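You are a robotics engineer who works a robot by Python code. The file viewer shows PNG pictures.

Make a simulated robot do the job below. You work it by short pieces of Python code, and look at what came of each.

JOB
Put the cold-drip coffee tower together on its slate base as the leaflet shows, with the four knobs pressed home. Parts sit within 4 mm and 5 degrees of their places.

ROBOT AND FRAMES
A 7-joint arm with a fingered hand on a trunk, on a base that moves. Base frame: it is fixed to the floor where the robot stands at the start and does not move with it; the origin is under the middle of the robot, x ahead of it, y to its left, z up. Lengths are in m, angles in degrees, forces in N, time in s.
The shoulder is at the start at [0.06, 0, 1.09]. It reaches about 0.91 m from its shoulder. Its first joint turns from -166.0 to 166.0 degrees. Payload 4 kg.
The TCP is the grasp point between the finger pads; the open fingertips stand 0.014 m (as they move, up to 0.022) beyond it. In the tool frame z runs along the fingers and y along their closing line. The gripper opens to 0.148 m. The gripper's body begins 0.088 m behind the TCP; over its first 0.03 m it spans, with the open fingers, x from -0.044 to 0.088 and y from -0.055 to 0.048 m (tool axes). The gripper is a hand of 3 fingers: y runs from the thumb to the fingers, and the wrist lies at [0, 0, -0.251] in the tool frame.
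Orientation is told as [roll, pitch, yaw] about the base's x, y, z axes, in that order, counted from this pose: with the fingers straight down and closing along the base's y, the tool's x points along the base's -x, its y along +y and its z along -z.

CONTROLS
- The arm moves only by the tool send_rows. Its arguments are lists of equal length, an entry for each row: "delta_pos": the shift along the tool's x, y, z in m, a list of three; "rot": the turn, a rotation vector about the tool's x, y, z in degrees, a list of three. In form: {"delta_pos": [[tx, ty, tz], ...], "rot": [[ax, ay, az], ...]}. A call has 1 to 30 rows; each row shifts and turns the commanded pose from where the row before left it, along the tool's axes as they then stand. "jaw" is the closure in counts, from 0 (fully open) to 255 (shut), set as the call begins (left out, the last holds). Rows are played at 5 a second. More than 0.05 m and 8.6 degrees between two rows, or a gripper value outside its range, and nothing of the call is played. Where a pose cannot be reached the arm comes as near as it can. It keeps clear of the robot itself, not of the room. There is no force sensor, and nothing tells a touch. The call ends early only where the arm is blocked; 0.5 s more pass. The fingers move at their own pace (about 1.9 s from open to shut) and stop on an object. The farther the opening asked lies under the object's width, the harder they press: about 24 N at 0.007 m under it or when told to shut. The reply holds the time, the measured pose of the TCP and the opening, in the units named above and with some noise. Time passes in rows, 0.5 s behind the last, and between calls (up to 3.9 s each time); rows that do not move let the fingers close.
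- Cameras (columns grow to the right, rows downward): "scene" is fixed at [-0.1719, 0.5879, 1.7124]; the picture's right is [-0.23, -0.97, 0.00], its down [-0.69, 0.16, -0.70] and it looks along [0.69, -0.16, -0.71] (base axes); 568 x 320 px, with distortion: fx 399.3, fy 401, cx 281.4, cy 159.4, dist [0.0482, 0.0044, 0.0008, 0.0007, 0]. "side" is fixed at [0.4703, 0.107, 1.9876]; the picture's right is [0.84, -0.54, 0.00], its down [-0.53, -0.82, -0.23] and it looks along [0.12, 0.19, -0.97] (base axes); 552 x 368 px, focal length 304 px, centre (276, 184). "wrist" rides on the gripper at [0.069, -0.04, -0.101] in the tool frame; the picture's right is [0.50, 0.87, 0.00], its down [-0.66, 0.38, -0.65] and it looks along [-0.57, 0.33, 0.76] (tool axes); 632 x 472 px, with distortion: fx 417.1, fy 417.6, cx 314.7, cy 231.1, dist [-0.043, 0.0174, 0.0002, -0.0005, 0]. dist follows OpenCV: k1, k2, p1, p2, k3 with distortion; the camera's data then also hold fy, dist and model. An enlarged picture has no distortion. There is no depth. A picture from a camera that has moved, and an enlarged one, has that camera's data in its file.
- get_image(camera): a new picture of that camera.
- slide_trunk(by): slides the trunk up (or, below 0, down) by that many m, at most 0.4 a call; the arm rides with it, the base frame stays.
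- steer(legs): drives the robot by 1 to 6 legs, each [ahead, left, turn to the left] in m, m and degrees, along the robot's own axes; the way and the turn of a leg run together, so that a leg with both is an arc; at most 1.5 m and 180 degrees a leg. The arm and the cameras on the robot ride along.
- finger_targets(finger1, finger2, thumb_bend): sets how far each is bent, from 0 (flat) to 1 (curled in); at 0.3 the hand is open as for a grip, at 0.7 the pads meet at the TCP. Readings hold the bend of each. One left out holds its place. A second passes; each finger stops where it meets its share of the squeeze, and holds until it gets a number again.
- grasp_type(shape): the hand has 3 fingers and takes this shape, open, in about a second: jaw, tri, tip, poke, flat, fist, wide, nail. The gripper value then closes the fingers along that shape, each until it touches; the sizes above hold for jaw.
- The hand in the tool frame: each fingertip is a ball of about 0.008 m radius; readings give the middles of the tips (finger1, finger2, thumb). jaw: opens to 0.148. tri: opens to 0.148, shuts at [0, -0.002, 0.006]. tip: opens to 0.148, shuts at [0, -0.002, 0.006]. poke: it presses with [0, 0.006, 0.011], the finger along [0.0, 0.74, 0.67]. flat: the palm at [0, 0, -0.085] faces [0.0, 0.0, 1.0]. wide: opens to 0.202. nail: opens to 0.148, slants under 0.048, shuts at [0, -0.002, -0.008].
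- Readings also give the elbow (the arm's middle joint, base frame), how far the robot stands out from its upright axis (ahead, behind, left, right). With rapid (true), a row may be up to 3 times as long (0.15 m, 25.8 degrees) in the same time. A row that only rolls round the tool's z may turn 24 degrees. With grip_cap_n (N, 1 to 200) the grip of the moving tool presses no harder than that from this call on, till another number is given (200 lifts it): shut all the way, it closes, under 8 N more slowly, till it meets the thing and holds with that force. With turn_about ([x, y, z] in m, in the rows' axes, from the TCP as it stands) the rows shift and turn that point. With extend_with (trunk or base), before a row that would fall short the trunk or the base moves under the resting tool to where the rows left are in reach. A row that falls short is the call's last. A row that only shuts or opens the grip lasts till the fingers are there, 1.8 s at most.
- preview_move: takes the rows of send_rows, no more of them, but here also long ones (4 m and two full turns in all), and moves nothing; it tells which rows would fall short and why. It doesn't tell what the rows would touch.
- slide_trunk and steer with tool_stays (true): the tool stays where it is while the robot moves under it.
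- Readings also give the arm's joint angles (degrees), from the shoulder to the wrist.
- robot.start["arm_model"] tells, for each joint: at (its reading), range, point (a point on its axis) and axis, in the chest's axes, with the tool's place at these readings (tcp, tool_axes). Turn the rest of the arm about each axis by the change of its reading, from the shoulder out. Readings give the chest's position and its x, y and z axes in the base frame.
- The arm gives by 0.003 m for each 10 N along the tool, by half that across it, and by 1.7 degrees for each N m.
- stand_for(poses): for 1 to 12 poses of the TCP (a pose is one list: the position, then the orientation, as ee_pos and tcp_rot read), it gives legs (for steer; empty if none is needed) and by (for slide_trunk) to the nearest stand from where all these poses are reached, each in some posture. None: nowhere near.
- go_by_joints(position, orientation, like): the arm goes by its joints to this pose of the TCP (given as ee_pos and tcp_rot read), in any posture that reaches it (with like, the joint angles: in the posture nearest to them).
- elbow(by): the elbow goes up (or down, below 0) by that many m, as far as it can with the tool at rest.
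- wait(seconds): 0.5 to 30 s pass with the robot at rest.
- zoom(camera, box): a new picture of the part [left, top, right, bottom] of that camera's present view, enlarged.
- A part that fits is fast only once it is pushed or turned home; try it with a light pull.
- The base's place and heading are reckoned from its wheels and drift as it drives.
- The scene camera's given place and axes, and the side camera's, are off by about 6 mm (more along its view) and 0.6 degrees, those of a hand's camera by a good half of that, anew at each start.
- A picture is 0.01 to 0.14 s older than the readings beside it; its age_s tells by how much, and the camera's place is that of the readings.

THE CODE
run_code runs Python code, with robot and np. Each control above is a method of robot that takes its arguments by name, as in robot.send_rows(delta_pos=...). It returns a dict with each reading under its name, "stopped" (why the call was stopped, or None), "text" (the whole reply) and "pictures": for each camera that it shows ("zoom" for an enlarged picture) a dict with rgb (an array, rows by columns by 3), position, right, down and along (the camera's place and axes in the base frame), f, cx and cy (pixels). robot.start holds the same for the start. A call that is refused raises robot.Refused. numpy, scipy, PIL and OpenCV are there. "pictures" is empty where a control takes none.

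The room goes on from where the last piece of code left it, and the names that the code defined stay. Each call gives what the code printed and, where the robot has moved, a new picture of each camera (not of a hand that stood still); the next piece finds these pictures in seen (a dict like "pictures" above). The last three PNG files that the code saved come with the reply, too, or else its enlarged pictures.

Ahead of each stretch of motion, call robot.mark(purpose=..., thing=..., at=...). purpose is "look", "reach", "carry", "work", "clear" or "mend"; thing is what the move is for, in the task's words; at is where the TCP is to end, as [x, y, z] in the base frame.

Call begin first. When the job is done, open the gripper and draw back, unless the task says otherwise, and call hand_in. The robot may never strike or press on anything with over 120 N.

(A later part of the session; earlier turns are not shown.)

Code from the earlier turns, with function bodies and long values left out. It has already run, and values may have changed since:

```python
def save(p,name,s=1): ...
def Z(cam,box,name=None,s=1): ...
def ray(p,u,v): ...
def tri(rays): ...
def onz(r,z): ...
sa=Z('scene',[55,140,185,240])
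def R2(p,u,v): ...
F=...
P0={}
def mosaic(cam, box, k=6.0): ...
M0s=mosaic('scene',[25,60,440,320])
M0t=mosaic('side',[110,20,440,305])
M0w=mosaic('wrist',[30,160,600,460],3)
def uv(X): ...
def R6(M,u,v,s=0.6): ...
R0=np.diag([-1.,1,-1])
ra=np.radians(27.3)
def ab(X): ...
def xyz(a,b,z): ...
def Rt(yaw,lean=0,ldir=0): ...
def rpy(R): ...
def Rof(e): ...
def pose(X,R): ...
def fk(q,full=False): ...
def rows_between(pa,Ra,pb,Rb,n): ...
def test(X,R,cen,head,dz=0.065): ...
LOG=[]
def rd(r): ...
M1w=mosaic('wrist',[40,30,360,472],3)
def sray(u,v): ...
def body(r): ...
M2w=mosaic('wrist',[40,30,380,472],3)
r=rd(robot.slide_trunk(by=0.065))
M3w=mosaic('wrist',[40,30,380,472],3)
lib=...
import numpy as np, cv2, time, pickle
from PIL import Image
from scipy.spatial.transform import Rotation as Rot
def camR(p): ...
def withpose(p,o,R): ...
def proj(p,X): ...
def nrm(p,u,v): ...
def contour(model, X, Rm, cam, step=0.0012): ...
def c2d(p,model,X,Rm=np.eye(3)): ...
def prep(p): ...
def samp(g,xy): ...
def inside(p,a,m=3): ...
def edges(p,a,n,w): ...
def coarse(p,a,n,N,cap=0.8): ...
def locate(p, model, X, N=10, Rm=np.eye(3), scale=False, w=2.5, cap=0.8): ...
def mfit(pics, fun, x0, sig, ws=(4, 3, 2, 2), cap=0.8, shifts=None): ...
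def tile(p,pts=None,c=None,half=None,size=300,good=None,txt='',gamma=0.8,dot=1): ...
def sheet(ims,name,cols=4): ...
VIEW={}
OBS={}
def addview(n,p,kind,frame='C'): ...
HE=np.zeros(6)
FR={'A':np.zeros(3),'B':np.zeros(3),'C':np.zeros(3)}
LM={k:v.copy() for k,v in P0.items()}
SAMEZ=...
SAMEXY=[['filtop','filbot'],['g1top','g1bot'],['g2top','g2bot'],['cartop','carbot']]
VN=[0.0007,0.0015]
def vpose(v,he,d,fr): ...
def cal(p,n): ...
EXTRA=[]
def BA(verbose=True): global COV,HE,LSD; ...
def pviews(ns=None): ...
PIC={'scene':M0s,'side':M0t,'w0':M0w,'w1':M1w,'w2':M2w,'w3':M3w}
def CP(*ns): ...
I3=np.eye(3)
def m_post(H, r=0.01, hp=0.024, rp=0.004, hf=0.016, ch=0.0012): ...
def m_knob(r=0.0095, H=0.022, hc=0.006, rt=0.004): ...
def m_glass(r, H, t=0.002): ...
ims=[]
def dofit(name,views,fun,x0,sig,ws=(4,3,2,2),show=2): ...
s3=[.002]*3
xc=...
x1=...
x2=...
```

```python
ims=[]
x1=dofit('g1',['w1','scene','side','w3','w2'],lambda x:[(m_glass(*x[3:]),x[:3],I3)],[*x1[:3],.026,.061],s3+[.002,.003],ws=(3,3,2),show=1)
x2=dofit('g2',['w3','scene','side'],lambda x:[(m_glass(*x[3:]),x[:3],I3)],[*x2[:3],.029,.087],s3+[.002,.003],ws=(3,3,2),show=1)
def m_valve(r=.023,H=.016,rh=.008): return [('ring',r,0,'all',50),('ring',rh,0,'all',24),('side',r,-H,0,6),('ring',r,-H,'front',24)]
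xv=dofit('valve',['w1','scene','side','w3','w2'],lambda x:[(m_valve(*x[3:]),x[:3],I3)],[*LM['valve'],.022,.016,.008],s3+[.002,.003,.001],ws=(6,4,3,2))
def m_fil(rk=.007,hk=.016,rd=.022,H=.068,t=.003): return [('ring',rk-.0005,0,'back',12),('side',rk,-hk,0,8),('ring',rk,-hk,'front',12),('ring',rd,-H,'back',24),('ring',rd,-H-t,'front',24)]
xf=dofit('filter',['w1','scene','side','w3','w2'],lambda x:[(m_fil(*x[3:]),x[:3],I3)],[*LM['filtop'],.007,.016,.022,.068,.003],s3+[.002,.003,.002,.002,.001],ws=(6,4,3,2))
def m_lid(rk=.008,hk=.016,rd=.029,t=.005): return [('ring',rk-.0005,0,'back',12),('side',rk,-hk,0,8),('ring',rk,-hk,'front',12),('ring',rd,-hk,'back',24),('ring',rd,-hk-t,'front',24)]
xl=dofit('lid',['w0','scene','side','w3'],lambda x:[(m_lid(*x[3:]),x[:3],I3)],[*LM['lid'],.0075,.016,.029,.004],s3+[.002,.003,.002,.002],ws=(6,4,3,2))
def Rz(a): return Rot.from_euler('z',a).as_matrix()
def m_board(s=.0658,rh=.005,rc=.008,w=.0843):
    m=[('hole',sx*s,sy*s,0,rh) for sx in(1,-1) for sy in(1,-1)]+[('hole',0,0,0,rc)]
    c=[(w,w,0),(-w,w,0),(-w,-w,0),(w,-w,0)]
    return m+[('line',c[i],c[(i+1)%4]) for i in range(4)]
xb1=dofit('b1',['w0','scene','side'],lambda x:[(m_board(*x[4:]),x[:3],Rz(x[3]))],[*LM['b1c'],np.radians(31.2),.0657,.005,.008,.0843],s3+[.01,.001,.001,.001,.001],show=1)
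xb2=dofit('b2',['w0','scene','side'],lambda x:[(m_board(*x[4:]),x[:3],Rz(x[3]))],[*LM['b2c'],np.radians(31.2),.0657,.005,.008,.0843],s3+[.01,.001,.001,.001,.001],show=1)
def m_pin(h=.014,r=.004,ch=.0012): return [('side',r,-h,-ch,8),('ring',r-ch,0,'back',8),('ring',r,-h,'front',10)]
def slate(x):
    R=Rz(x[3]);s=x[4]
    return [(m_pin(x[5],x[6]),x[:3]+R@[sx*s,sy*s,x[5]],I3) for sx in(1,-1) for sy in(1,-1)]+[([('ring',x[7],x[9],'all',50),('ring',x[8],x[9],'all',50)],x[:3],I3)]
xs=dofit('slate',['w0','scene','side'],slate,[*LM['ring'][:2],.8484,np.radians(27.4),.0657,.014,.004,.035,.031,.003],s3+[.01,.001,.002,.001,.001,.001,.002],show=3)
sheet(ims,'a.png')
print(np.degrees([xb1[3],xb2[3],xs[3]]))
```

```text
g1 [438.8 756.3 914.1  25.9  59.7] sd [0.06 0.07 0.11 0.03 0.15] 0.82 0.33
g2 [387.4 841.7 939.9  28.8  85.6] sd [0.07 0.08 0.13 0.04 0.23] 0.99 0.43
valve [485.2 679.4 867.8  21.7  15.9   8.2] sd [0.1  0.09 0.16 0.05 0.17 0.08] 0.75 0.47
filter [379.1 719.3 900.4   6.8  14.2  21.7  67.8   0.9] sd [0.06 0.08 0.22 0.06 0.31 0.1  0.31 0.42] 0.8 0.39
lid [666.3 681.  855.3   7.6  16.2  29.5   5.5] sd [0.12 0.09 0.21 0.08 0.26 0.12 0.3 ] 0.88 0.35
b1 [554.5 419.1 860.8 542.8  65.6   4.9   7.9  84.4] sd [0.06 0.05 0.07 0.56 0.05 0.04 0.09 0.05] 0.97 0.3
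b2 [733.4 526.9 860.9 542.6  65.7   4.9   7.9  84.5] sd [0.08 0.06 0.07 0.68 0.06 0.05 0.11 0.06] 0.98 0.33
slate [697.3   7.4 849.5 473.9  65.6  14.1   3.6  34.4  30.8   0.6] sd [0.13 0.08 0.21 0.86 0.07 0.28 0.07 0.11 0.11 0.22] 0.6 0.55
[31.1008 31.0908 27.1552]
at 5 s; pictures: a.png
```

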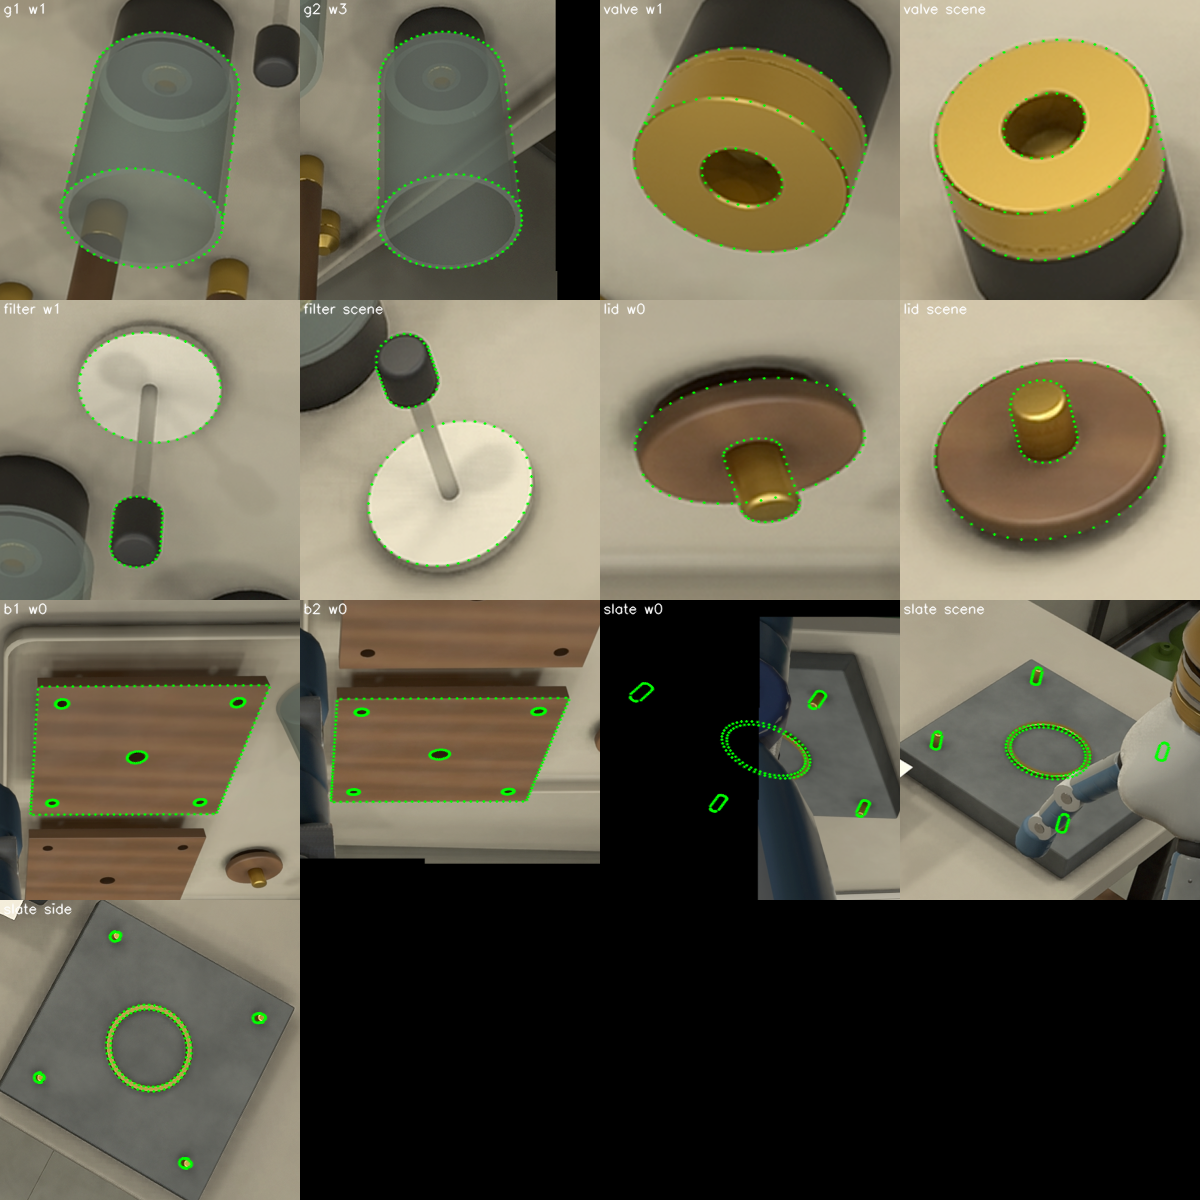

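```python
_contour0=contour
def contour(model,X,Rm,cam):
    base=[m for m in model if m[0]!='torus']; out=[_contour0(base,X,Rm,cam)] if base else []
    for m in model:
        if m[0]=='torus':
            R,r,z=m[1:4];n=50;t=(np.arange(n)+.5)/n*2*np.pi
            C=np.stack([R*np.cos(t),R*np.sin(t),0*t+z],1)@Rm.T+X;T=np.stack([-np.sin(t),np.cos(t),0*t],1)@Rm.T
            N=np.cross(T,C-cam);N/=np.linalg.norm(N,axis=1)[:,None]
            out+=[(C+r*N,T,np.full(n,90)),(C-r*N,T,np.full(n,91))]
    return tuple(np.concatenate([o[i] for o in out]) for i in range(3))
RP=.0088;RPIN=.0038
def m_top(hp,L=.025): return [('side',RPIN,-hp+.006,-.0012,10),('ring',RPIN-.0011,0,'back',8),('ring',RP,-hp-.0004,'back',10),('ring',RP-.0004,-hp,'front',10),('side',RP,-hp-L,-hp-.002,10)]
def m_bot(L=.03): return [('ring',RP,0,'front',18),('ring',RP,.0175,'front',14),('side',RP,.001,L,12)]
MODEL={}
for i in '1234':
    MODEL['L'+i]=m_top(.0232);MODEL['S'+i]=m_top(.0204);MODEL['L'+i+'b']=m_bot();MODEL['S'+i+'b']=m_bot()
    LM['L'+i+'b']=LM['L'+i]-[0,0,.1565];LM['S'+i+'b']=LM['S'+i]+[0,0,.8272-LM['S'+i][2]];LM['S'+i]=LM['S'+i+'b']+[0,0,.1239]
    MODEL['k'+i]=m_knob(.0088,.0222,.0053,.004);MODEL['pin'+i]=m_pin(.0141,.0038,.0011)
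LM['k4']=onz(R6(cal(M0s,'scene'),206,655),0.849)
MODEL['cartop']=[('ring',.0289,0,'all',60),('side',.0289,-.04,0,10)];MODEL['carbot']=[('ring',.0289,0,'front',40),('side',.0289,0,.04,10)];LM['carbot']=xc[:3]-[0,0,.1025]
MODEL['g1top']=m_glass(.0259,.0597);LM['g1top']=x1[:3].copy();MODEL['g2top']=m_glass(.0288,.0856);LM['g2top']=x2[:3].copy()
MODEL['valve']=m_valve(.0217,.0159,.0082)
MODEL['filtop']=m_fil(.0068,.0142,.0217,.0678,.001)[:3];LM['filtop']=xf[:3].copy();MODEL['filbot']=[('ring',.0217,0,'all',50)];LM['filbot']=xf[:3]-[0,0,.0682]
MODEL['lid']=m_lid(.0076,.0162,.0295,.0055);LM['lid']=xl[:3].copy()
SG={'1':(1,1),'2':(1,-1),'3':(-1,1),'4':(-1,-1)}
for b,x in(('A',xb1),('B',xb2)):
    MODEL[b+'c']=[('ring',.0079,0,'all',30)];LM[b+'c']=x[:3].copy()
    for i,(sx,sy) in SG.items(): MODEL[b+i]=[('ring',.0049,0,'all',24)];LM[b+i]=x[:3]+Rz(x[3])@[sx*.0657,sy*.0657,0]
for i,(sx,sy) in SG.items(): LM['pin'+i]=xs[:3]+Rz(xs[3])@[sx*.0657,sy*.0657,.0141]
MODEL['ring']=[('torus',.0327,.0019,0)];LM['ring']=xs[:3]+[0,0,.002]
SAMEZ=[['L'+i for i in '1234'],['S'+i for i in '1234'],[a+i+'b' for i in '1234' for a in 'LS'],['k'+i for i in '1234'],[a+i for i in '1234c' for a in 'AB'],['pin'+i for i in '1234']]
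SAMEXY=[['filtop','filbot'],['cartop','carbot']]+[[a+i,a+i+'b'] for i in '1234' for a in 'LS']
def observe(n,p,names,N=8,minfrac=0.6,show=None,add=True,sig=0.4):
    q=cal(p,n);prep(p);q['_g']=p['_g'];out={}
    for k in names:
        if (LM[k]-q['position'])@q['along']<0.03: continue
        a,_,_=c2d(q,MODEL[k],LM[k])
        if inside(q,a).mean()<0.6: continue
        r=locate(q,MODEL[k],LM[k],N); ok=r['frac']>=minfrac and r['rms']<0.6
        if ok:
            out[k]=r
            dist=np.linalg.norm(LM[k]-q['position'])
            if add: OBS[(n,k)]=(*nrm(q,*r['uv']),np.hypot(sig/q['f'],0.00012/dist))
        if show is not None: show.append(tile(q,r['pts'],good=r['good'],size=150,txt=f"{k} {n} {r['frac']:.2f}"+('' if ok else ' X')))
    print(n,{k:tuple(r['shift'].round(1).tolist()) for k,r in out.items()})
    return out
OBS={}
ALL=list(MODEL)
hid={'scene':['L1b','S1b','pin3','pin4'],'side':['k4'],'w0':['pin2','pin4','ring','cartop','carbot']+[k for k in ALL if k[0] in 'LSkgfv'],'w1':['L4','L1','g2top','lid','cartop','L1b','k4','L2b']+[k for k in ALL if k[0] in 'AB'],'w2':['L4','g2top','lid','cartop','k4']+[k for k in ALL if k[0] in 'AB'],'w3':['k4','L4b','cartop']+[k for k in ALL if k[0] in 'AB']}
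ims=[]
for n in PIC: observe(n,PIC[n],[k for k in ALL if k not in hid[n]],N=6,show=ims if n=='w2' else None)
sheet(ims,'a.png',8)
BA();pviews();print(FR)
```

```text
scene {'L1': (-1.8, -0.7), 'S1': (-1.0, 0.9), 'k1': (-0.2, 0.0), 'pin1': (0.9, -0.3), 'L2': (-1.0, -1.0), 'S2': (-0.6, -0.0), 'L2b': (-0.5, -0.2), 'S2b': (-0.5, 0.0), 'k2': (0.4, 0.5), 'pin2': (0.6, -0.4), 'L3': (-1.0, -0.9), 'S3': (-0.3, -0.2), 'L3b': (-0.5, -0.0), 'S3b': (-0.2, -0.1), 'k3': (-1.6, -1.8), 'L4': (-1.1, -1.5), 'S4': (-1.1, 0.3), 'L4b': (-0.7, -0.4), 'S4b': (-0.9, 0.3), 'k4': (-4.8, -0.6), 'cartop': (-0.6, 0.1), 'carbot': (-0.2, -0.3), 'g1top': (-0.0, 0.1), 'g2top': (0.1, 0.3), 'valve': (-0.4, -0.1), 'filtop': (0.2, 0.1), 'filbot': (0.3, 0.1), 'lid': (-0.2, -0.1), 'Ac': (0.0, 0.1), 'A1': (-0.1, -0.1), 'A2': (0.1, -0.2), 'A3': (0.0, 0.4), 'A4': (0.1, -0.0), 'Bc': (-0.3, -0.2), 'B1': (-0.4, -0.3), 'B2': (-0.3, -0.5), 'B3': (-0.3, -0.0), 'B4': (-0.3, -0.3)}
side {'L1': (0.0, 0.1), 'S1': (0.2, 0.7), 'L1b': (0.3, -0.3), 'S1b': (-0.1, -0.1), 'k1': (-0.3, 0.2), 'pin1': (-0.7, 0.5), 'L2': (0.2, 0.2), 'S2': (0.4, 0.5), 'L2b': (0.4, -0.1), 'S2b': (0.3, -0.2), 'k2': (0.1, 0.4), 'pin2': (-1.1, -0.2), 'L3': (0.0, 0.1), 'S3': (0.3, 0.7), 'L3b': (0.3, -0.0), 'S3b': (0.3, 0.0), 'k3': (0.4, -1.2), 'L4': (0.3, -0.1), 'S4': (-0.5, 0.2), 'L4b': (0.5, -0.3), 'S4b': (-0.3, -0.2), 'pin4': (-0.9, -0.4), 'cartop': (-0.0, 0.1), 'carbot': (-0.1, -0.4), 'g1top': (0.2, 0.5), 'g2top': (0.4, 0.6), 'valve': (-0.4, 0.1), 'filtop': (0.2, 0.4), 'filbot': (0.5, 0.3), 'lid': (0.1, 0.3), 'Ac': (-0.0, 0.1), 'A1': (0.1, 0.3), 'A2': (-0.3, 0.2), 'A3': (0.2, 0.1), 'A4': (-0.2, -0.1), 'Bc': (-0.1, 0.2), 'B1': (-0.0, 0.3), 'B2': (-0.3, 0.3), 'B3': (0.0, 0.2), 'B4': (-0.3, 0.1), 'ring': (0.1, -0.1)}
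w0 {'pin1': (0.5, -0.1), 'pin3': (0.0, 0.3), 'lid': (0.0, 0.2), 'Ac': (-0.1, 0.2), 'A1': (-0.3, -0.1), 'A2': (0.3, 0.2), 'A3': (-0.5, 0.2), 'A4': (0.2, 0.3), 'Bc': (0.2, 0.0), 'B1': (0.1, -0.1), 'B2': (0.4, 0.2), 'B3': (-0.0, -0.1), 'B4': (0.4, 0.2)}
w1 {'S1': (0.0, -0.3), 'S1b': (-0.6, 0.4), 'k1': (-0.0, 0.3), 'L2': (-1.3, -0.1), 'S2': (-0.8, 0.2), 'S2b': (-1.2, -0.1), 'k2': (1.0, -0.3), 'L3': (-1.3, 0.2), 'S3': (-1.1, 0.1), 'L3b': (-1.9, 0.2), 'S3b': (-1.6, 0.1), 'k3': (-2.7, 2.4), 'S4': (-0.4, 0.4), 'L4b': (-2.4, 0.5), 'S4b': (-0.7, 0.4), 'carbot': (-0.2, -0.1), 'g1top': (-0.2, -0.0), 'valve': (0.0, 0.4), 'filtop': (0.2, -0.1), 'filbot': (-0.3, -0.4)}
w2 {'L1': (-3.7, -3.1), 'S1': (-3.3, -2.8), 'L1b': (-3.7, -1.5), 'S1b': (-3.3, -1.3), 'k1': (-2.8, -1.1), 'L2': (-4.0, -3.5), 'S2': (-4.0, -2.8), 'L2b': (-4.0, -1.8), 'S2b': (-3.8, -1.8), 'k2': (-3.7, -1.3), 'L3': (-3.6, -3.5), 'S3': (-4.0, -3.0), 'L3b': (-3.8, -1.9), 'S3b': (-3.9, -1.9), 'k3': (-5.0, 0.6), 'S4': (-2.7, -2.7), 'L4b': (-3.9, -1.6), 'S4b': (-2.6, -1.4), 'g1top': (-3.9, -2.2), 'valve': (-2.7, -1.4), 'filtop': (-4.2, -2.0), 'filbot': (-4.0, -1.8)}
w3 {'L1': (-0.4, 0.3), 'S1': (0.3, 0.7), 'L1b': (-0.5, 1.3), 'S1b': (0.1, 1.3), 'k1': (1.1, 1.2), 'L2': (-0.7, -0.1), 'S2': (-0.5, 0.6), 'L2b': (-0.8, 0.9), 'S2b': (-0.5, 1.2), 'k2': (0.8, 0.8), 'L3': (-0.5, -0.2), 'S3': (-0.5, 0.2), 'L3b': (-0.6, 0.7), 'S3b': (-0.5, 0.8), 'k3': (-1.4, 2.8), 'L4': (-0.9, 0.2), 'S4': (0.6, 0.3), 'S4b': (0.7, 1.1), 'g1top': (0.1, 0.5), 'g2top': (-0.1, 0.7), 'valve': (0.9, 1.1), 'filtop': (0.1, 0.7), 'filbot': (0.0, 0.6), 'lid': (0.2, -0.0)}
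HE mm [ 0.3398 -1.3724 -1.1285] deg [ 0.2393  0.0313 -0.154 ] sd [2.2328 2.3013 3.2852] [0.058  0.1339 0.15  ]
rms 0.26 bad []
scene [ 1.51 -1.53 -2.52] [-0.048  0.083  0.287]
side [ 1.04 -2.58  2.08] [ 0.05  -0.001  0.064]
w0 [ 0.07 -0.21  0.14] [ 0.018 -0.005 -0.016]
w1 [ 0.01 -0.24  0.28] [-0.016  0.056  0.031]
w2 [ 0.4   0.26 -0.49] [-0.038  0.03  -0.004]
w3 [-0.46  0.12  0.06] [ 0.058 -0.078 -0.025]
{'A': array([-0.0032,  0.002 ,  0.0025]), 'B': array([-0.0002, -0.    ,  0.0017]), 'C': array([0., 0., 0.])}
at 5 s; pictures: a.png
```

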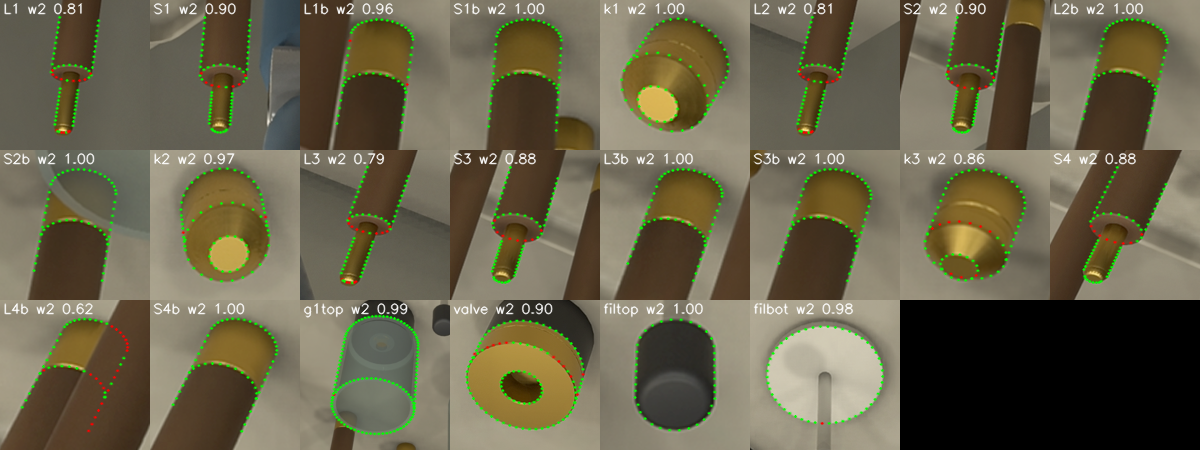

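```python
Hs=mosaic('scene',[160,85,290,240]); Ht=mosaic('side',[110,100,200,180])
def overlay(p,Xs,name,s=1.0,gamma=0.7):
    im=np.ascontiguousarray(cv2.resize(((p['rgb']/255.)**gamma*255).astype(np.uint8),None,fx=s,fy=s,interpolation=cv2.INTER_CUBIC))
    for X in Xs:
        u=proj(p,np.asarray(X[:3]))*s-0.5; r=X[3]*p['f']*s/((np.asarray(X[:3])-p['position'])@p['along']) if len(X)>3 else 2
        cv2.circle(im,(int(u[0]*16),int(u[1]*16)),int(r*16),(0,255,0),1,cv2.LINE_AA,4)
    Image.fromarray(im).save(name)
pT=np.array([0.331,0.585,1.130]);RT=Rof([0.1,-0.1,41.4])
tips=np.array(LOG[-1]['fingertips'])
overlay(cal(Hs,'scene'),[[*(pT+RT@t),.008] for t in tips],'a.png',1.2)
overlay(cal(Ht,'side'),[[*(pT+RT@t),.008] for t in tips],'b.png',1.6)
Hw=mosaic('wrist',[0,0,632,472],2)
overlay(cal(Hw,'w3'),[[*(pT+RT@t),.008] for t in tips],'c.png',0.8)
cs,ct=cal(M0s,'scene'),cal(M0t,'side')
for n,(a,b) in dict(leafTL=None and 0 or ((0,0),(813,272)),leafBL=((921,269),(722,504)),leafBR=((1183,77),(1082,650)),prFL=((988,254),(703,550)),prFR=((1077,189),(806,596)),paperNL=((1133,313),(666,679)),paperNR=((1186,270),(735,710)),foot=((779,185),(0,0))).items():
    if a[0] and b[0]: X,e=tri([R6(cs,*a),R6(ct,*b)]);print(n,ab(X),np.round(e,4))
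print('leaf TL',ab(tri([ray(cal(sa,'scene'),*(proj(sa,np.array(sa['position'])+ray(dict(robot.start['pictures']['scene']),249,48)[1]))),R6(ct,813,272)])[0]))
```

```text
leafBL [ 0.858  -0.049   0.8272] [0.0007 0.0007]
leafBR [ 0.9064 -0.4622  0.8289] [0.0002 0.0002]
prFL [ 0.7827 -0.0597  0.8897] [0.0002 0.0002]
prFR [ 0.7901 -0.175   0.8971] [0.0006 0.0006]
paperNL [ 0.644  -0.0929  0.8984] [0.0001 0.0001]
paperNR [ 0.6518 -0.1675  0.8967] [0.0002 0.0002]
leaf TL [ 1.0019 -0.0301  1.0932]
at 5 s; pictures: a.png, b.png, c.png
```

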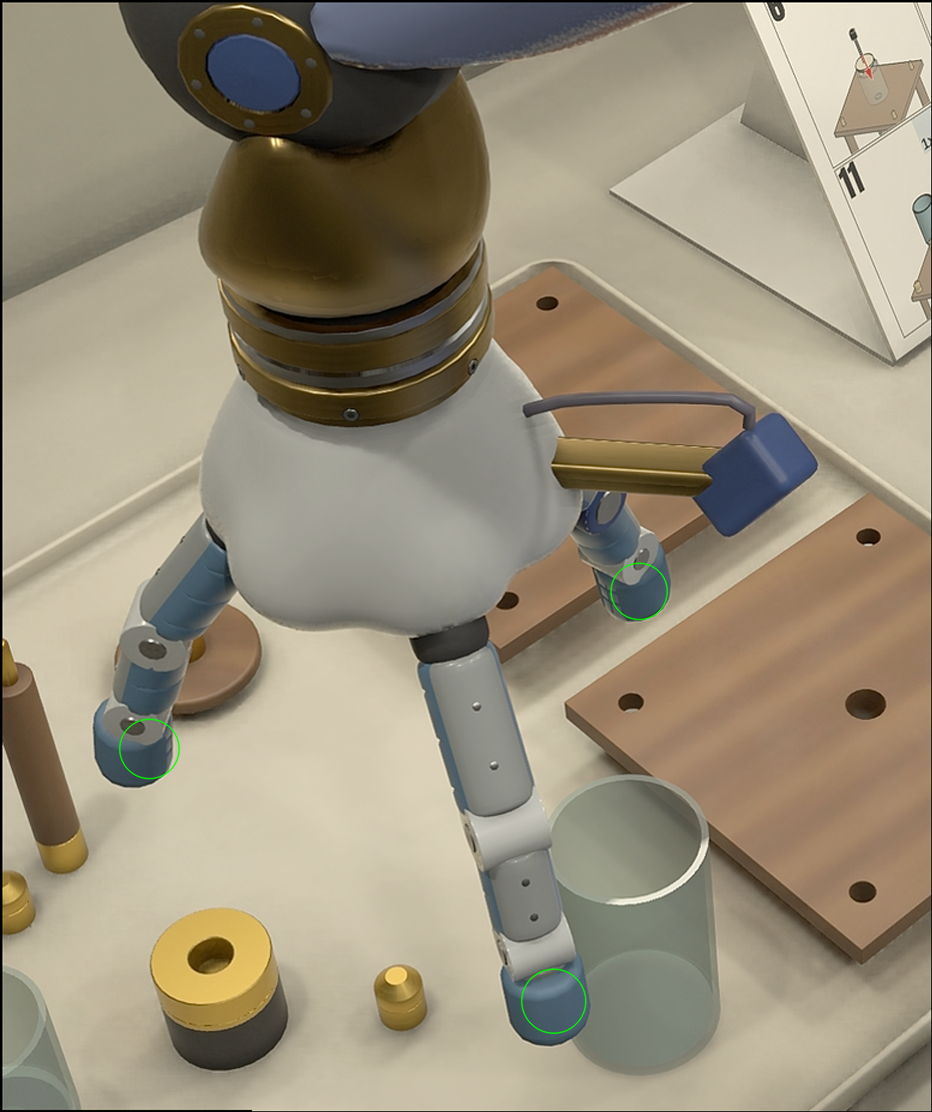

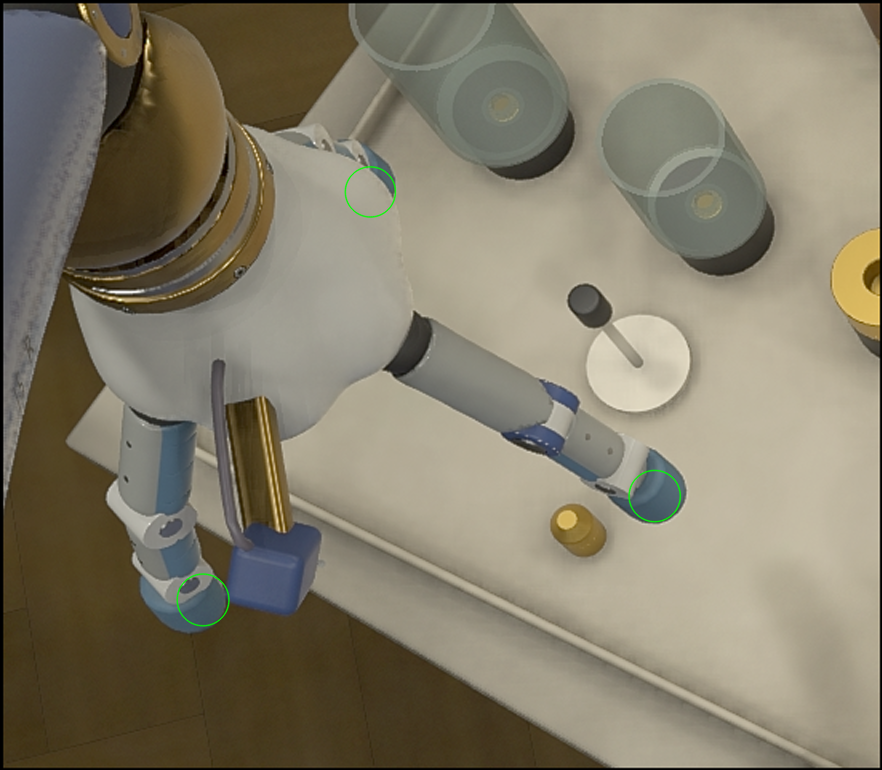

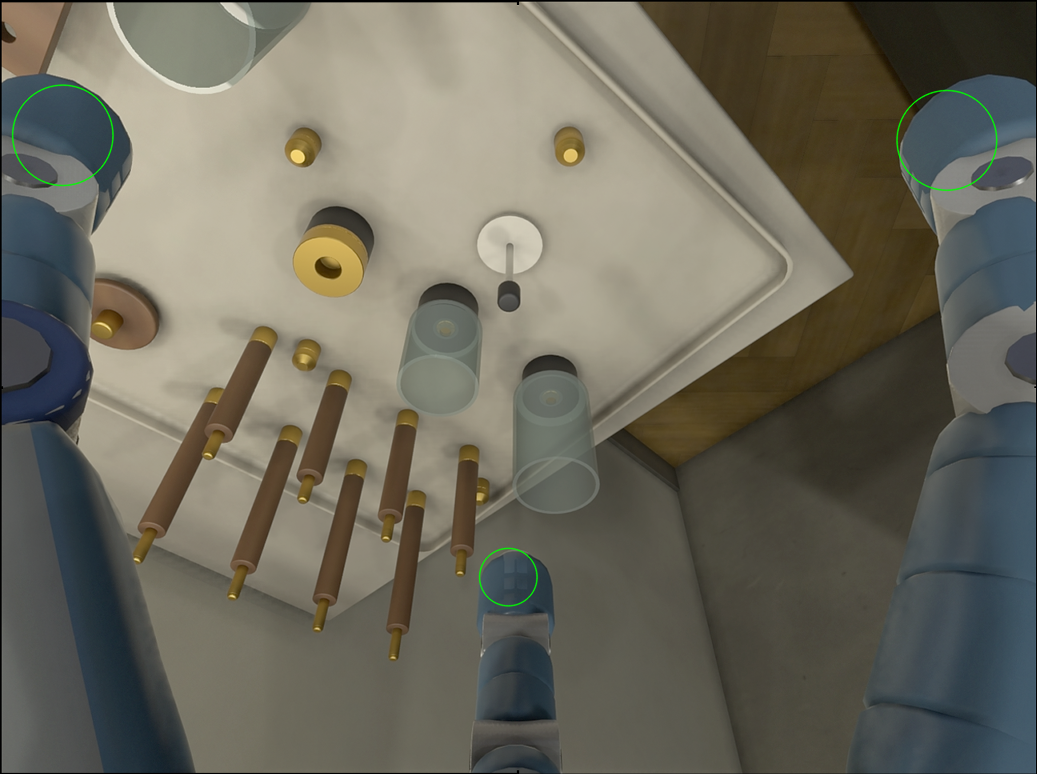

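```python
def tipfit(pics,pT,RT,tips,x0=None):
    # x: shift of the tool(3), yaw, ball radius, radial offset, z offset
    def balls(x):
        R=RT@Rz(x[3]);o=[]
        for t in tips:
            e=np.array([t[0],t[1],0]);e/=np.linalg.norm(e);o.append((pT+RT@x[:3]+R@(t+e*x[5]+[0,0,x[6]]),R@e))
        return o
    def cont(x,p,sel):
        A=[];N=[]
        for i,(c,e) in enumerate(balls(x)):
            if i not in sel: continue
            d=c-p['position'];D=np.linalg.norm(d);d=d/D;z=RT[:,2]-d*(d@RT[:,2]);z/=np.linalg.norm(z);y=np.cross(d,z)
            t=np.radians(np.linspace(-95,95,30));n=np.outer(np.cos(t),z)+np.outer(np.sin(t),y)
            P=c+x[4]*(n*np.sqrt(1-(x[4]/D)**2)-d*x[4]/D);a=proj(p,P);m=proj(p,P+n*1e-4)-a;A.append(a);N.append(m/np.linalg.norm(m,axis=1)[:,None])
        return np.concatenate(A),np.concatenate(N)
    x=np.array([0,0,0,0,.0102,.002,-.001]) if x0 is None else x0.copy(); sig=np.array([.003]*3+[.003,.002,.002,.0005]);xp=x.copy()
    for w in (12,8,6,4,3):
        Js=[];es=[];ws=[]
        for p,sel in pics:
            a,n=cont(x,p,sel);e,s=edges(p,a,n,w)
            Js.append(np.stack([((cont(x+np.eye(7)[j]*sig[j]*1e-3,p,sel)[0]-a)*n).sum(1)*1e3 for j in range(7)],1));es.append(e);ws.append(np.minimum(s,1)*(s>.1))
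        J=np.concatenate(Js);e=np.concatenate(es);wt=np.concatenate(ws);d=np.zeros(7)
        for j in range(5):
            W=wt/(1+((e-J@d)/(.4*w))**2)*.3;d=np.linalg.solve(J.T@(J*W[:,None])+np.eye(7),J.T@(W*e)-(x-xp)/sig)
        x=x+d*sig
    ims=[]
    for p,sel in pics:
        for i in sel: ims.append(tile(p,cont(x,p,[i])[0],size=200))
    return x,ims
tips0=np.array([[.071,.041,.006],[-.071,.041,.006],[0,-.082,.006]])
x,ims=tipfit([(cal(Hs,'scene'),[0,1,2]),(cal(Ht,'side'),[0,2]),(cal(Hw,'w3'),[0,1,2])],pT,RT,tips0)
print(x*1e3);sheet(ims,'a.png')
c=cal(Hw,'w3');print('camera in tool',RT.T@(c['position']-(pT+RT@x[:3])),'given',RT.T@(Hw['position']-pT))
print(Rot.from_matrix(RT.T@camR(c)).as_rotvec(),Rot.from_matrix(RT.T@camR(Hw)).as_rotvec())
```

```text
[-0.4692  1.8962 -1.3523 -2.5762 10.3814  1.4405 -1.0375]
camera in tool [ 0.0711 -0.0409 -0.0985] given [ 0.0693 -0.0381 -0.0999]
[-0.6381 -0.3707  0.9984] [-0.6439 -0.3718  1.0004]
at 5 s; pictures: a.png
```

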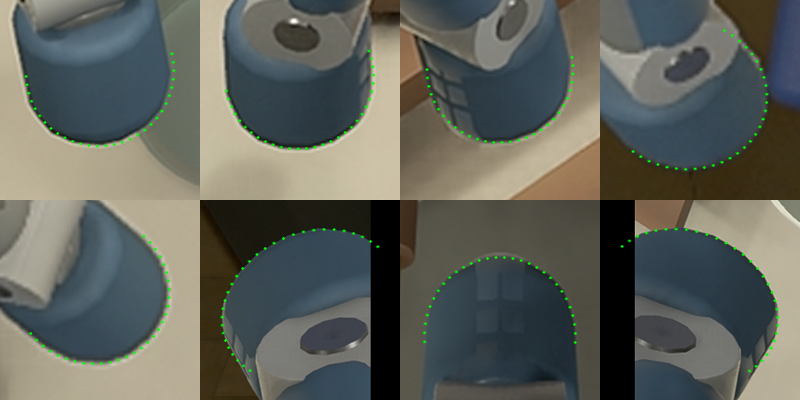

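```python
pT2=pT+RT@x[:3]
cs_,ct_=cal(Hs,'scene'),cal(Ht,'side')
for n,a,b in [('mid',(603,508),(530,440)),('dist',(641,558),(605,489))]:
    X,e=tri([ray(cs_,a[0]/1.2,a[1]/1.2),ray(ct_,b[0]/1.6,b[1]/1.6)]);print(n,RT.T@(X-pT2),e)
er=RT@np.array([-.866,.5,0]);el=RT@np.array([.5,.866,0])
for n,(u,v) in dict(mid=(152,650),dist=(132,726),base=(215,535)).items():
    o,d=ray(cs_,u/1.2,v/1.2);t=((pT2+el*(0.0095 if n!='base' else 0)-o)@el)/(d@el);X=o+t*d-pT2;print(n,X@er,X@RT[:,2])
# given mount
c_=np.cos(np.radians(40.82));s_=np.sin(np.radians(40.82))
MRg=np.array([[.5,.8660254,0],[-c_*.8660254,c_*.5,-s_],[-s_*.8660254,s_*.5,c_]]).T; MPg=np.array([.0693,-.04,-.101])
print(MRg.T)
mp_tips=np.array([0.0711,-0.0409,-0.0985])
EXTRA[:]=[lambda he,L:(MPg+MRg@he[:3]-mp_tips)/[.0008,.0008,.001]]
VN[:]=[0.001,0.0012]
BA();pviews()
def mount(): return MPg+MRg@HE[:3],MRg@Rot.from_rotvec(HE[3:]).as_matrix()
def toolof(q):
    mp,mR=mount();R=camR(q)@mR.T;return np.array(q['position'])-R@mp,R
def toolview(n):
    v=VIEW[n];o,R=vpose(v,HE,v['d'],FR[v['frame']]);mp,mR=mount();Rt_=R@mR.T;return o-Rt_@mp,Rt_
for n in('w2','w3'): p_,R_=toolview(n);print(n,p_,rpy(R_))
for k in ['cartop','carbot','ring','L4b','Ac']: print(k,LM[k],LSD[k]*1e3)
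```

```text
mid [ 0.0072 -0.0648 -0.0451] [np.float64(0.00011440896500406721), np.float64(0.0001144089650040135)]
dist [ 0.0079 -0.0779 -0.0152] [np.float64(0.00025537518785155594), np.float64(0.000255375187851556)]
mid 0.06674731923910464 -0.04614312192241038
dist 0.07759740328675094 -0.015674663930840438
base 0.04737113371288841 -0.07976131754594369
[[ 0.5     0.866   0.    ]
 [-0.6554  0.3784 -0.6537]
 [-0.5661  0.3268  0.7568]]
HE mm [ 0.134  -2.923   0.4216] deg [ 0.2409  0.0268 -0.1465] sd [0.7535 0.8313 0.885 ] [0.0521 0.1311 0.1471]
rms 0.27 bad []
scene [ 1.44 -0.09 -1.42] [-0.052  0.09   0.296]
side [ 1.24 -2.01  3.66] [ 0.049 -0.     0.075]
w0 [ 0.13 -0.28  0.16] [ 0.013 -0.006 -0.012]
w1 [ 0.02 -0.25  0.28] [-0.019  0.048  0.031]
w2 [ 0.43  0.32 -0.54] [-0.034  0.027 -0.004]
w3 [-0.54  0.14 -0.01] [ 0.054 -0.068 -0.023]
w2 [0.3305 0.586  1.0652] [-0.0159 -0.0613 41.3771]
w3 [0.3303 0.5862 1.1288] [-0.0318 -0.0308 41.4058]
cartop [0.4528 0.5275 0.9288] [1.3802 1.1875 1.8668]
carbot [0.4528 0.5275 0.8265] [1.3838 1.1896 2.348 ]
ring [0.6962 0.0062 0.8513] [10.1328  5.4841 48.8314]
L4b [0.6468 0.7756 0.8252] [2.3891 2.2438 2.3415]
Ac [0.554  0.4182 0.8584] [1.8325 1.4465 2.1647]
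at 5 s; pictures: none, as the robot has not moved
```

```python
lib2=r'''
def Rs(s):
    return Rt(s[3],np.hypot(s[4],s[5]),np.degrees(np.arctan2(s[5],s[4])))
def st(p,yaw,lean=0,ldir=0): return np.array([p[0],p[1],p[2],yaw,lean*np.cos(np.radians(ldir)),lean*np.sin(np.radians(ldir))],float)
def stof(p,R,near):
    z=R[:,2];lean=np.degrees(np.arccos(np.clip(-z[2],-1,1)));ld=np.degrees(np.arctan2(z[1],z[0]))
    M=(Rt(0,lean,ld)@R0.T).T@R@R0.T;yaw=np.degrees(np.arctan2(M[1,0],M[0,0]));yaw+=360*np.round((near-yaw)/360)
    return st(p,yaw,lean,ld)
def dz_(s,z): s=s.copy();s[2]+=z;return s
def atz(s,z): s=s.copy();s[2]=z;return s
def dense(wps,blend=0.04):
    W=[np.array(w,float) for w in wps];out=[W[0]];cur=W[0]
    L=lambda a,b:max(np.linalg.norm(b[:3]-a[:3]),np.linalg.norm(b[3:]-a[3:])*0.004,1e-9)
    def seg(a,b):
        n=max(2,int(L(a,b)/0.001));return [a+(b-a)*t for t in np.linspace(0,1,n+1)[1:]]
    for i in range(1,len(W)-1):
        bl=blend[i-1] if np.ndim(blend) else blend
        f0=min(bl/L(W[i-1],W[i]),1.0 if i==1 else .5);f1=min(bl/L(W[i],W[i+1]),1.0 if i==len(W)-2 else .5)
        a=W[i]+(W[i-1]-W[i])*f0;b=W[i]+(W[i+1]-W[i])*f1
        out+=seg(cur,a);out+=[(1-t)**2*a+2*t*(1-t)*W[i]+t*t*b for t in np.linspace(0,1,41)[1:]];cur=b
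    out+=seg(cur,W[-1]);return np.array(out)
def timed(D,v=0.044,w=8.0,acc=0.014,slow=None):
    # v, w: per row. slow(D)-> allowed step at each point
    dp=np.linalg.norm(np.diff(D[:,:3],axis=0),axis=1);dr=np.linalg.norm(np.diff(D[:,3:],axis=0),axis=1)
    ds=np.maximum(np.maximum(dp,dr*v/w),1e-9);vm=np.full(len(D),float(v))
    if slow is not None: vm=np.minimum(vm,slow(D))
    vm[0]=vm[-1]=0.002
    for i in range(1,len(D)): vm[i]=min(vm[i],np.sqrt(vm[i-1]**2+2*acc*ds[i-1]))
    for i in range(len(D)-2,-1,-1): vm[i]=min(vm[i],np.sqrt(vm[i+1]**2+2*acc*ds[i]))
    T=np.r_[0,np.cumsum(2*ds/(vm[1:]+vm[:-1]))];n=max(1,int(np.ceil(T[-1]-0.05)));t=np.linspace(0,T[-1],n+1)
    return np.stack([np.interp(t,T,D[:,k]) for k in range(6)],1)
def torows(S):
    dp=[];dr=[]
    for a,b in zip(S[:-1],S[1:]):
        Ra,Rb=Rs(a),Rs(b);dp.append((Ra.T@(b[:3]-a[:3])).tolist());dr.append(np.degrees(Rot.from_matrix(Ra.T@Rb).as_rotvec()).tolist())
    return dp,dr
def fchain(t):
    th=np.radians([30*(1-t),22-47*t,10.5-58.5*t]);P=[np.array([.038,-.095])]
    for l,a in zip((.057,.0323,.022),th):P.append(P[-1]+l*np.array([np.sin(a),np.cos(a)]))
    return np.array(P)
_T=np.linspace(-.5,1.02,150);_R=np.array([fchain(t)[-1,0] for t in _T])
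def t_of(r): return float(np.interp(-r,-_R,_T))
FAZ=np.radians([30,150,270])
def handpts(width):
    ws=np.broadcast_to(width,3);P=[]
    for az,w in zip(FAZ,ws):
        C=fchain(t_of(w/2+.008))
        for a,b in zip(C[:-1],C[1:]):
            for s in np.linspace(0,1,6)[1:]:
                q=a+(b-a)*s;P.append([q[0]*np.cos(az),q[0]*np.sin(az),q[1],.0105])
    for az in np.radians(np.arange(0,360,30)):P.append([.036*np.cos(az),.036*np.sin(az),-.103,.018])
    P+=[[0,0,-.103,.018],[0,0,-.14,.045],[0,0,-.19,.045],[0,0,-.251,.052],[.076,-.044,-.109,.021],[.055,-.032,-.115,.012]]
    return np.array(P)
def sd_cyl(P,c,r,z0,z1):
    a=np.hypot(P[:,0]-c[0],P[:,1]-c[1])-r;b=np.maximum(z0-P[:,2],P[:,2]-z1)
    return np.hypot(np.maximum(a,0),np.maximum(b,0))+np.minimum(np.maximum(a,b),0)
def sd_box(P,c,R,h):
    q=np.abs((P-c)@R)-h;return np.linalg.norm(np.maximum(q,0),axis=1)+np.minimum(q.max(1),0)
def clear(S,width,held=None,skip=(),top=4):
    H=handpts(width);nh=len(H)
    if held is not None:H=np.r_[H,held]
    P=np.concatenate([s[:3]+H[:,:3]@Rs(s).T for s in S]);rad=np.tile(H[:,3],len(S));res=[]
    for k,obs in obstacles().items():
        if k in skip: continue
        d=np.min([(sd_cyl(P,*o[1:]) if o[0]=='c' else sd_box(P,*o[1:])) for o in obs],0)-rad;i=np.argmin(d)
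        res.append((round(float(d[i])*1e3,1),k,int(i//len(H)),'held' if i%len(H)>=nh else int(i%len(H))))
    return sorted(res,key=lambda r:r[0])[:top]
def reach(S): return np.array([np.linalg.norm(s[:3]-Rs(s)[:,2]*.251-SH) for s in S])
def azof(p): return np.degrees(np.arctan2(p[1]-SH[1],p[0]-SH[0]))
def heldpts(s,c,r,z0,z1):
    # spheres that fill an upright cylinder, in the axes of the tool at s
    P=[]
    if r<0.012: P=[[c[0],c[1],z,r] for z in np.linspace(z0+r*.5,z1-r*.5,12)]
    else: P=[[c[0]+(r-.003)*np.cos(a),c[1]+(r-.003)*np.sin(a),z,.003] for a in np.radians(np.arange(0,360,20)) for z in np.linspace(z0+.003,z1-.003,4)]
    P=np.array(P);P[:,:3]=(P[:,:3]-s[:3])@Rs(s);return P
'''
open('lib2.py','w').write(lib2); exec(lib2)
SH=np.array([0.1735,0.2513,1.153])+0.06*np.array([np.cos(np.radians(41.38)),np.sin(np.radians(41.38)),0])
GONE=set(); PLACED={}
def obstacles():
    O={};zt=LM['L4b'][2]
    O['tray']=[('b',np.array([.6,.4,zt-.1]),I3,np.array([2,2,.1]))]
    for i in '1234':
        for a,hp in(('L',.0232),('S',.0204)):
            t=LM[a+i];O[a+i]=[('c',t,.009,zt,t[2]-hp),('c',t,.004,zt,t[2])]
        O['k'+i]=[('c',LM['k'+i],.009,zt,LM['k'+i][2])]
    O['car']=[('c',LM['cartop'],.029,zt,LM['cartop'][2])]
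    O['g1']=[('c',LM['g1top'],.026,zt,LM['g1top'][2])];O['g2']=[('c',LM['g2top'],.029,zt,LM['g2top'][2])]
    O['valve']=[('c',LM['valve'],.022,zt,LM['valve'][2])]
    O['fil']=[('c',LM['filtop'],.007,zt,LM['filtop'][2]),('c',LM['filtop'],.022,zt,zt+.005)]
    O['lid']=[('c',LM['lid'],.008,zt,LM['lid'][2]),('c',LM['lid'],.03,zt,LM['lid'][2]-.016)]
    for b in 'AB': O[b]=[('b',LM[b+'c']-[0,0,.017],Rz(np.radians(31.1)),np.array([.0845,.0845,.017]))]
    O={k:v for k,v in O.items() if k not in GONE}
    for k,n,h in(('g1top','h1',.024),('g2top','h2',.024),('valve','hv',.024)): O[n]=[('c',LM[k],.022,zt,zt+h)]
    Rr=Rz(ra);O['printer']=[('b',xyz(.722,-.122,.862),Rr,np.array([.085,.07,.04]))]
    bl,br,tl=xyz(.858,-.049,.827),xyz(.9064,-.4622,.827),xyz(1.0019,-.0301,1.0932)
    e1=(br-bl)/np.linalg.norm(br-bl);e2=(tl-bl);l2=np.linalg.norm(e2);e2=e2-e1*(e2@e1);e2/=np.linalg.norm(e2)
    O['leaflet']=[('b',(br+tl)/2,np.array([e1,e2,np.cross(e1,e2)]).T,np.array([.21,l2/2,.004]))]
    c=np.mean([LM['pin'+i] for i in '1234'],0)
    O['slate']=[('b',c-[0,0,.0141+.012],Rr,np.array([.09,.09,.012]))]
    O['seat']=[('b',xyz(.2,.95,.57),Rr,np.array([.14,.51,.57]))]
    O.update(PLACED);return O
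CMD=st([0.3308,0.5857,1.1293],41.39)
def jawof(w): return int(np.clip(round(255*(1-w/0.148)),0,255))
def plan(wps,blend=0.04,**kw): return timed(dense([CMD]+list(wps),blend),**kw)
def check(S,width,held=None,skip=(),pre=True):
    D=np.concatenate([np.linspace(a,b,4)[:-1] for a,b in zip(S[:-1],S[1:])]+[S[-1:]])
    psi=[s[3]-azof(s[:3]-Rs(s)[:,2]*.251) for s in S]
    print('rows',len(S)-1,'reach %.3f..%.3f'%(reach(S).min(),reach(S).max()),'psi %.0f..%.0f'%(min(psi),max(psi)),'clear',[(a,b,c//3,d) for a,b,c,d in clear(D,width,held,skip)])
def go(S,**kw):
    global CMD
    dp,dr=torows(S);assert np.allclose(S[0],CMD)
    for i in range(0,len(dp),30):
        r=robot.send_rows(delta_pos=dp[i:i+30],rot=dr[i:i+30],**kw);kw={};CMD=S[min(i+30,len(dp))].copy();note(r)
        if r['stopped']: print('STOPPED',r['stopped']);print(r['text']);break
    return r
def note(r):
    d={k:r[k] for k in r if k not in('pictures','text')};d['cmd']=CMD.copy();LOG.append(d)
    m=stof(np.array(r['ee_pos']),Rof(r['tcp_rot']),CMD[3])-CMD
    print('t',r['time_s'],'cmd',CMD.round(4),'read-cmd',(m[:3]*1e3).round(1),m[3:].round(2),'w',r['width'],'q',r['joint angles'],'chest z',r['chest position'][2])
    return r
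car=LM['cartop']
s1=st(car+[0,0,.05],-15)
S=plan([s1]);check(S,0.148)
print(robot.preview_move(**dict(zip(('delta_pos','rot'),torows(S))))['text'])
```

```text
rows 10 reach 0.341..0.389 psi -60..-28 clear [(58.3, 'car', 10, 29), (103.9, 'A', 10, 44), (132.0, 'B', 10, 29), (135.9, 'k1', 10, 14)]
every row is in reach
fingertips at the last pose, as now bent (base frame): [[0.394, 0.584, 0.974], [0.531, 0.548, 0.974], [0.431, 0.447, 0.974]]
at 5 s; pictures: scene, wrist, side
```

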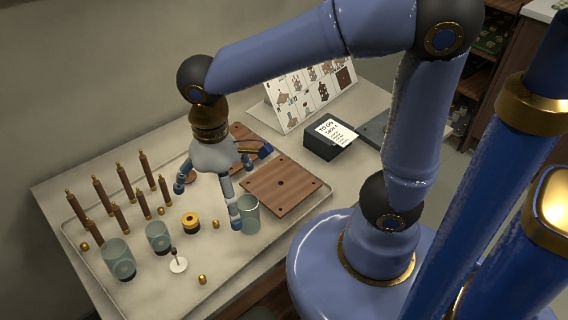

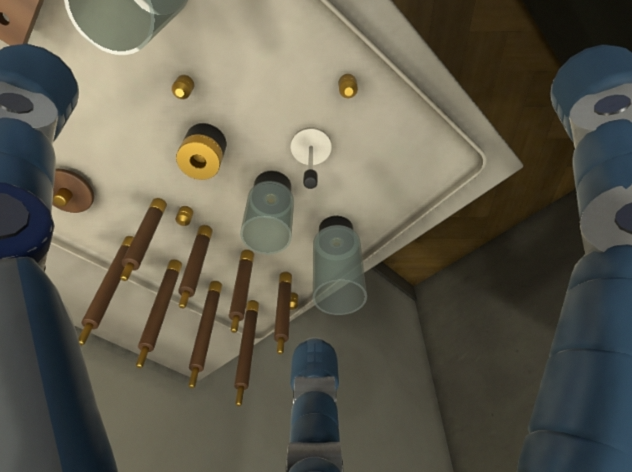

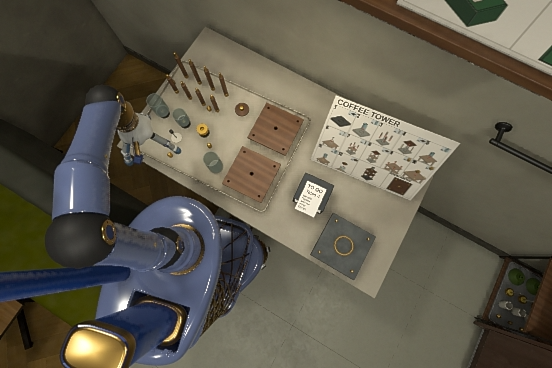

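```python
def wshot(box=None,k=2.0):
    p=mosaic('wrist',box or [0,0,632,472],k);return p
NV=[3]
def predict(p,s):
    # the wrist picture with the pose that the tool state s gives
    mp,mR=mount();R=Rs(s);return withpose(p,s[:3]+R@mp,R@mR)
def unocc(q,names,width,held=None):
    H=handpts(width);H=H[:45]
    if held is not None:H=np.r_[H,held]
    pT,RT=toolof(q);C=pT+H[:,:3]@RT.T-q['position'];out=[]
    for k in names:
        P,_,_=contour(MODEL[k],LM[k],I3,np.array(q['position']));d=P-q['position'];L=np.linalg.norm(d,axis=1);d/=L[:,None]
        t=np.clip(d@C.T,0,L[:,None]);dist=np.linalg.norm(d[:,None]*t[...,None]-C[None],axis=2)-H[:,3]
        if (dist.min(1)<0).mean()<0.15: out.append(k)
    return out
def wview(p,names,width,held=None,N=14,ba=True,show=True,size=150):
    NV[0]+=1;n='w%d'%NV[0];addview(n,p,'w');VIEW[n]['cmd']=CMD.copy();VIEW[n]['log']=len(LOG)-1;PIC[n]=p
    names=unocc(cal(p,n),names,width,held)
    observe(n,p,names,N=N);BA(False)
    for k in list(OBS):
        if k[0]==n: del OBS[k]
    ims=[];observe(n,p,names,N=3,show=ims);BA();pviews([n])
    if show and ims: sheet(ims,'v.png',8)
    s=stof(*toolview(n),CMD[3]);e=s-CMD;print('true-cmd',(e[:3]*1e3).round(2),e[3:].round(3));return n,s
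robot.mark(purpose='reach',thing='glass carafe',at=(car+[0,0,-.008]).tolist())
r=go(S,jaw=jawof(0.09));print(r['fingertips'],r['bend'])
p=wshot();save(p,'a.png',0.8)
n,s=wview(p,[k for k in ALL if k[0] in 'AB']+['cartop','lid','k1','L4b','L4','S4','S4b'],0.09)
```

```text
t 7.4 cmd [  0.4528   0.5275   0.9788 -15.       0.       0.    ] read-cmd [-0.5 -2.1  0.1] [-0.2   0.15  0.17] w 0.0905 q [-11.6, 13.6, -8.7, 130.9, 3.5, 35.4, -33.3] chest z 1.1529
[[0.0461, 0.0265, 0.0061], [-0.0462, 0.0269, 0.0054], [-0.0003, -0.0532, 0.0062]] [0.46, 0.46, 0.46]
w4 {'A1': (-4.2, 1.7), 'Bc': (-3.6, 0.4), 'B2': (-3.4, -0.2), 'B3': (-4.2, 1.1), 'B4': (-3.2, 0.3), 'lid': (-5.0, 1.2)}
w4 {'A1': (0.1, 0.1), 'Bc': (-0.0, -0.0), 'B2': (-0.1, -0.1), 'B3': (-0.0, 0.1), 'B4': (0.0, -0.1), 'lid': (-0.3, -0.1)}
HE mm [ 0.0013 -3.3471  0.1229] deg [ 0.241   0.0061 -0.1286] sd [0.6662 0.7855 0.8503] [0.0488 0.129  0.1444]
rms 0.26 bad []
w4 [ 0.7  -0.31 -0.53] [-0.004  0.031 -0.042]
true-cmd [1.12 0.02 0.56] [-0.07   0.266  0.162]
at 8 s; pictures: scene, wrist, side, a.png, v.png
```

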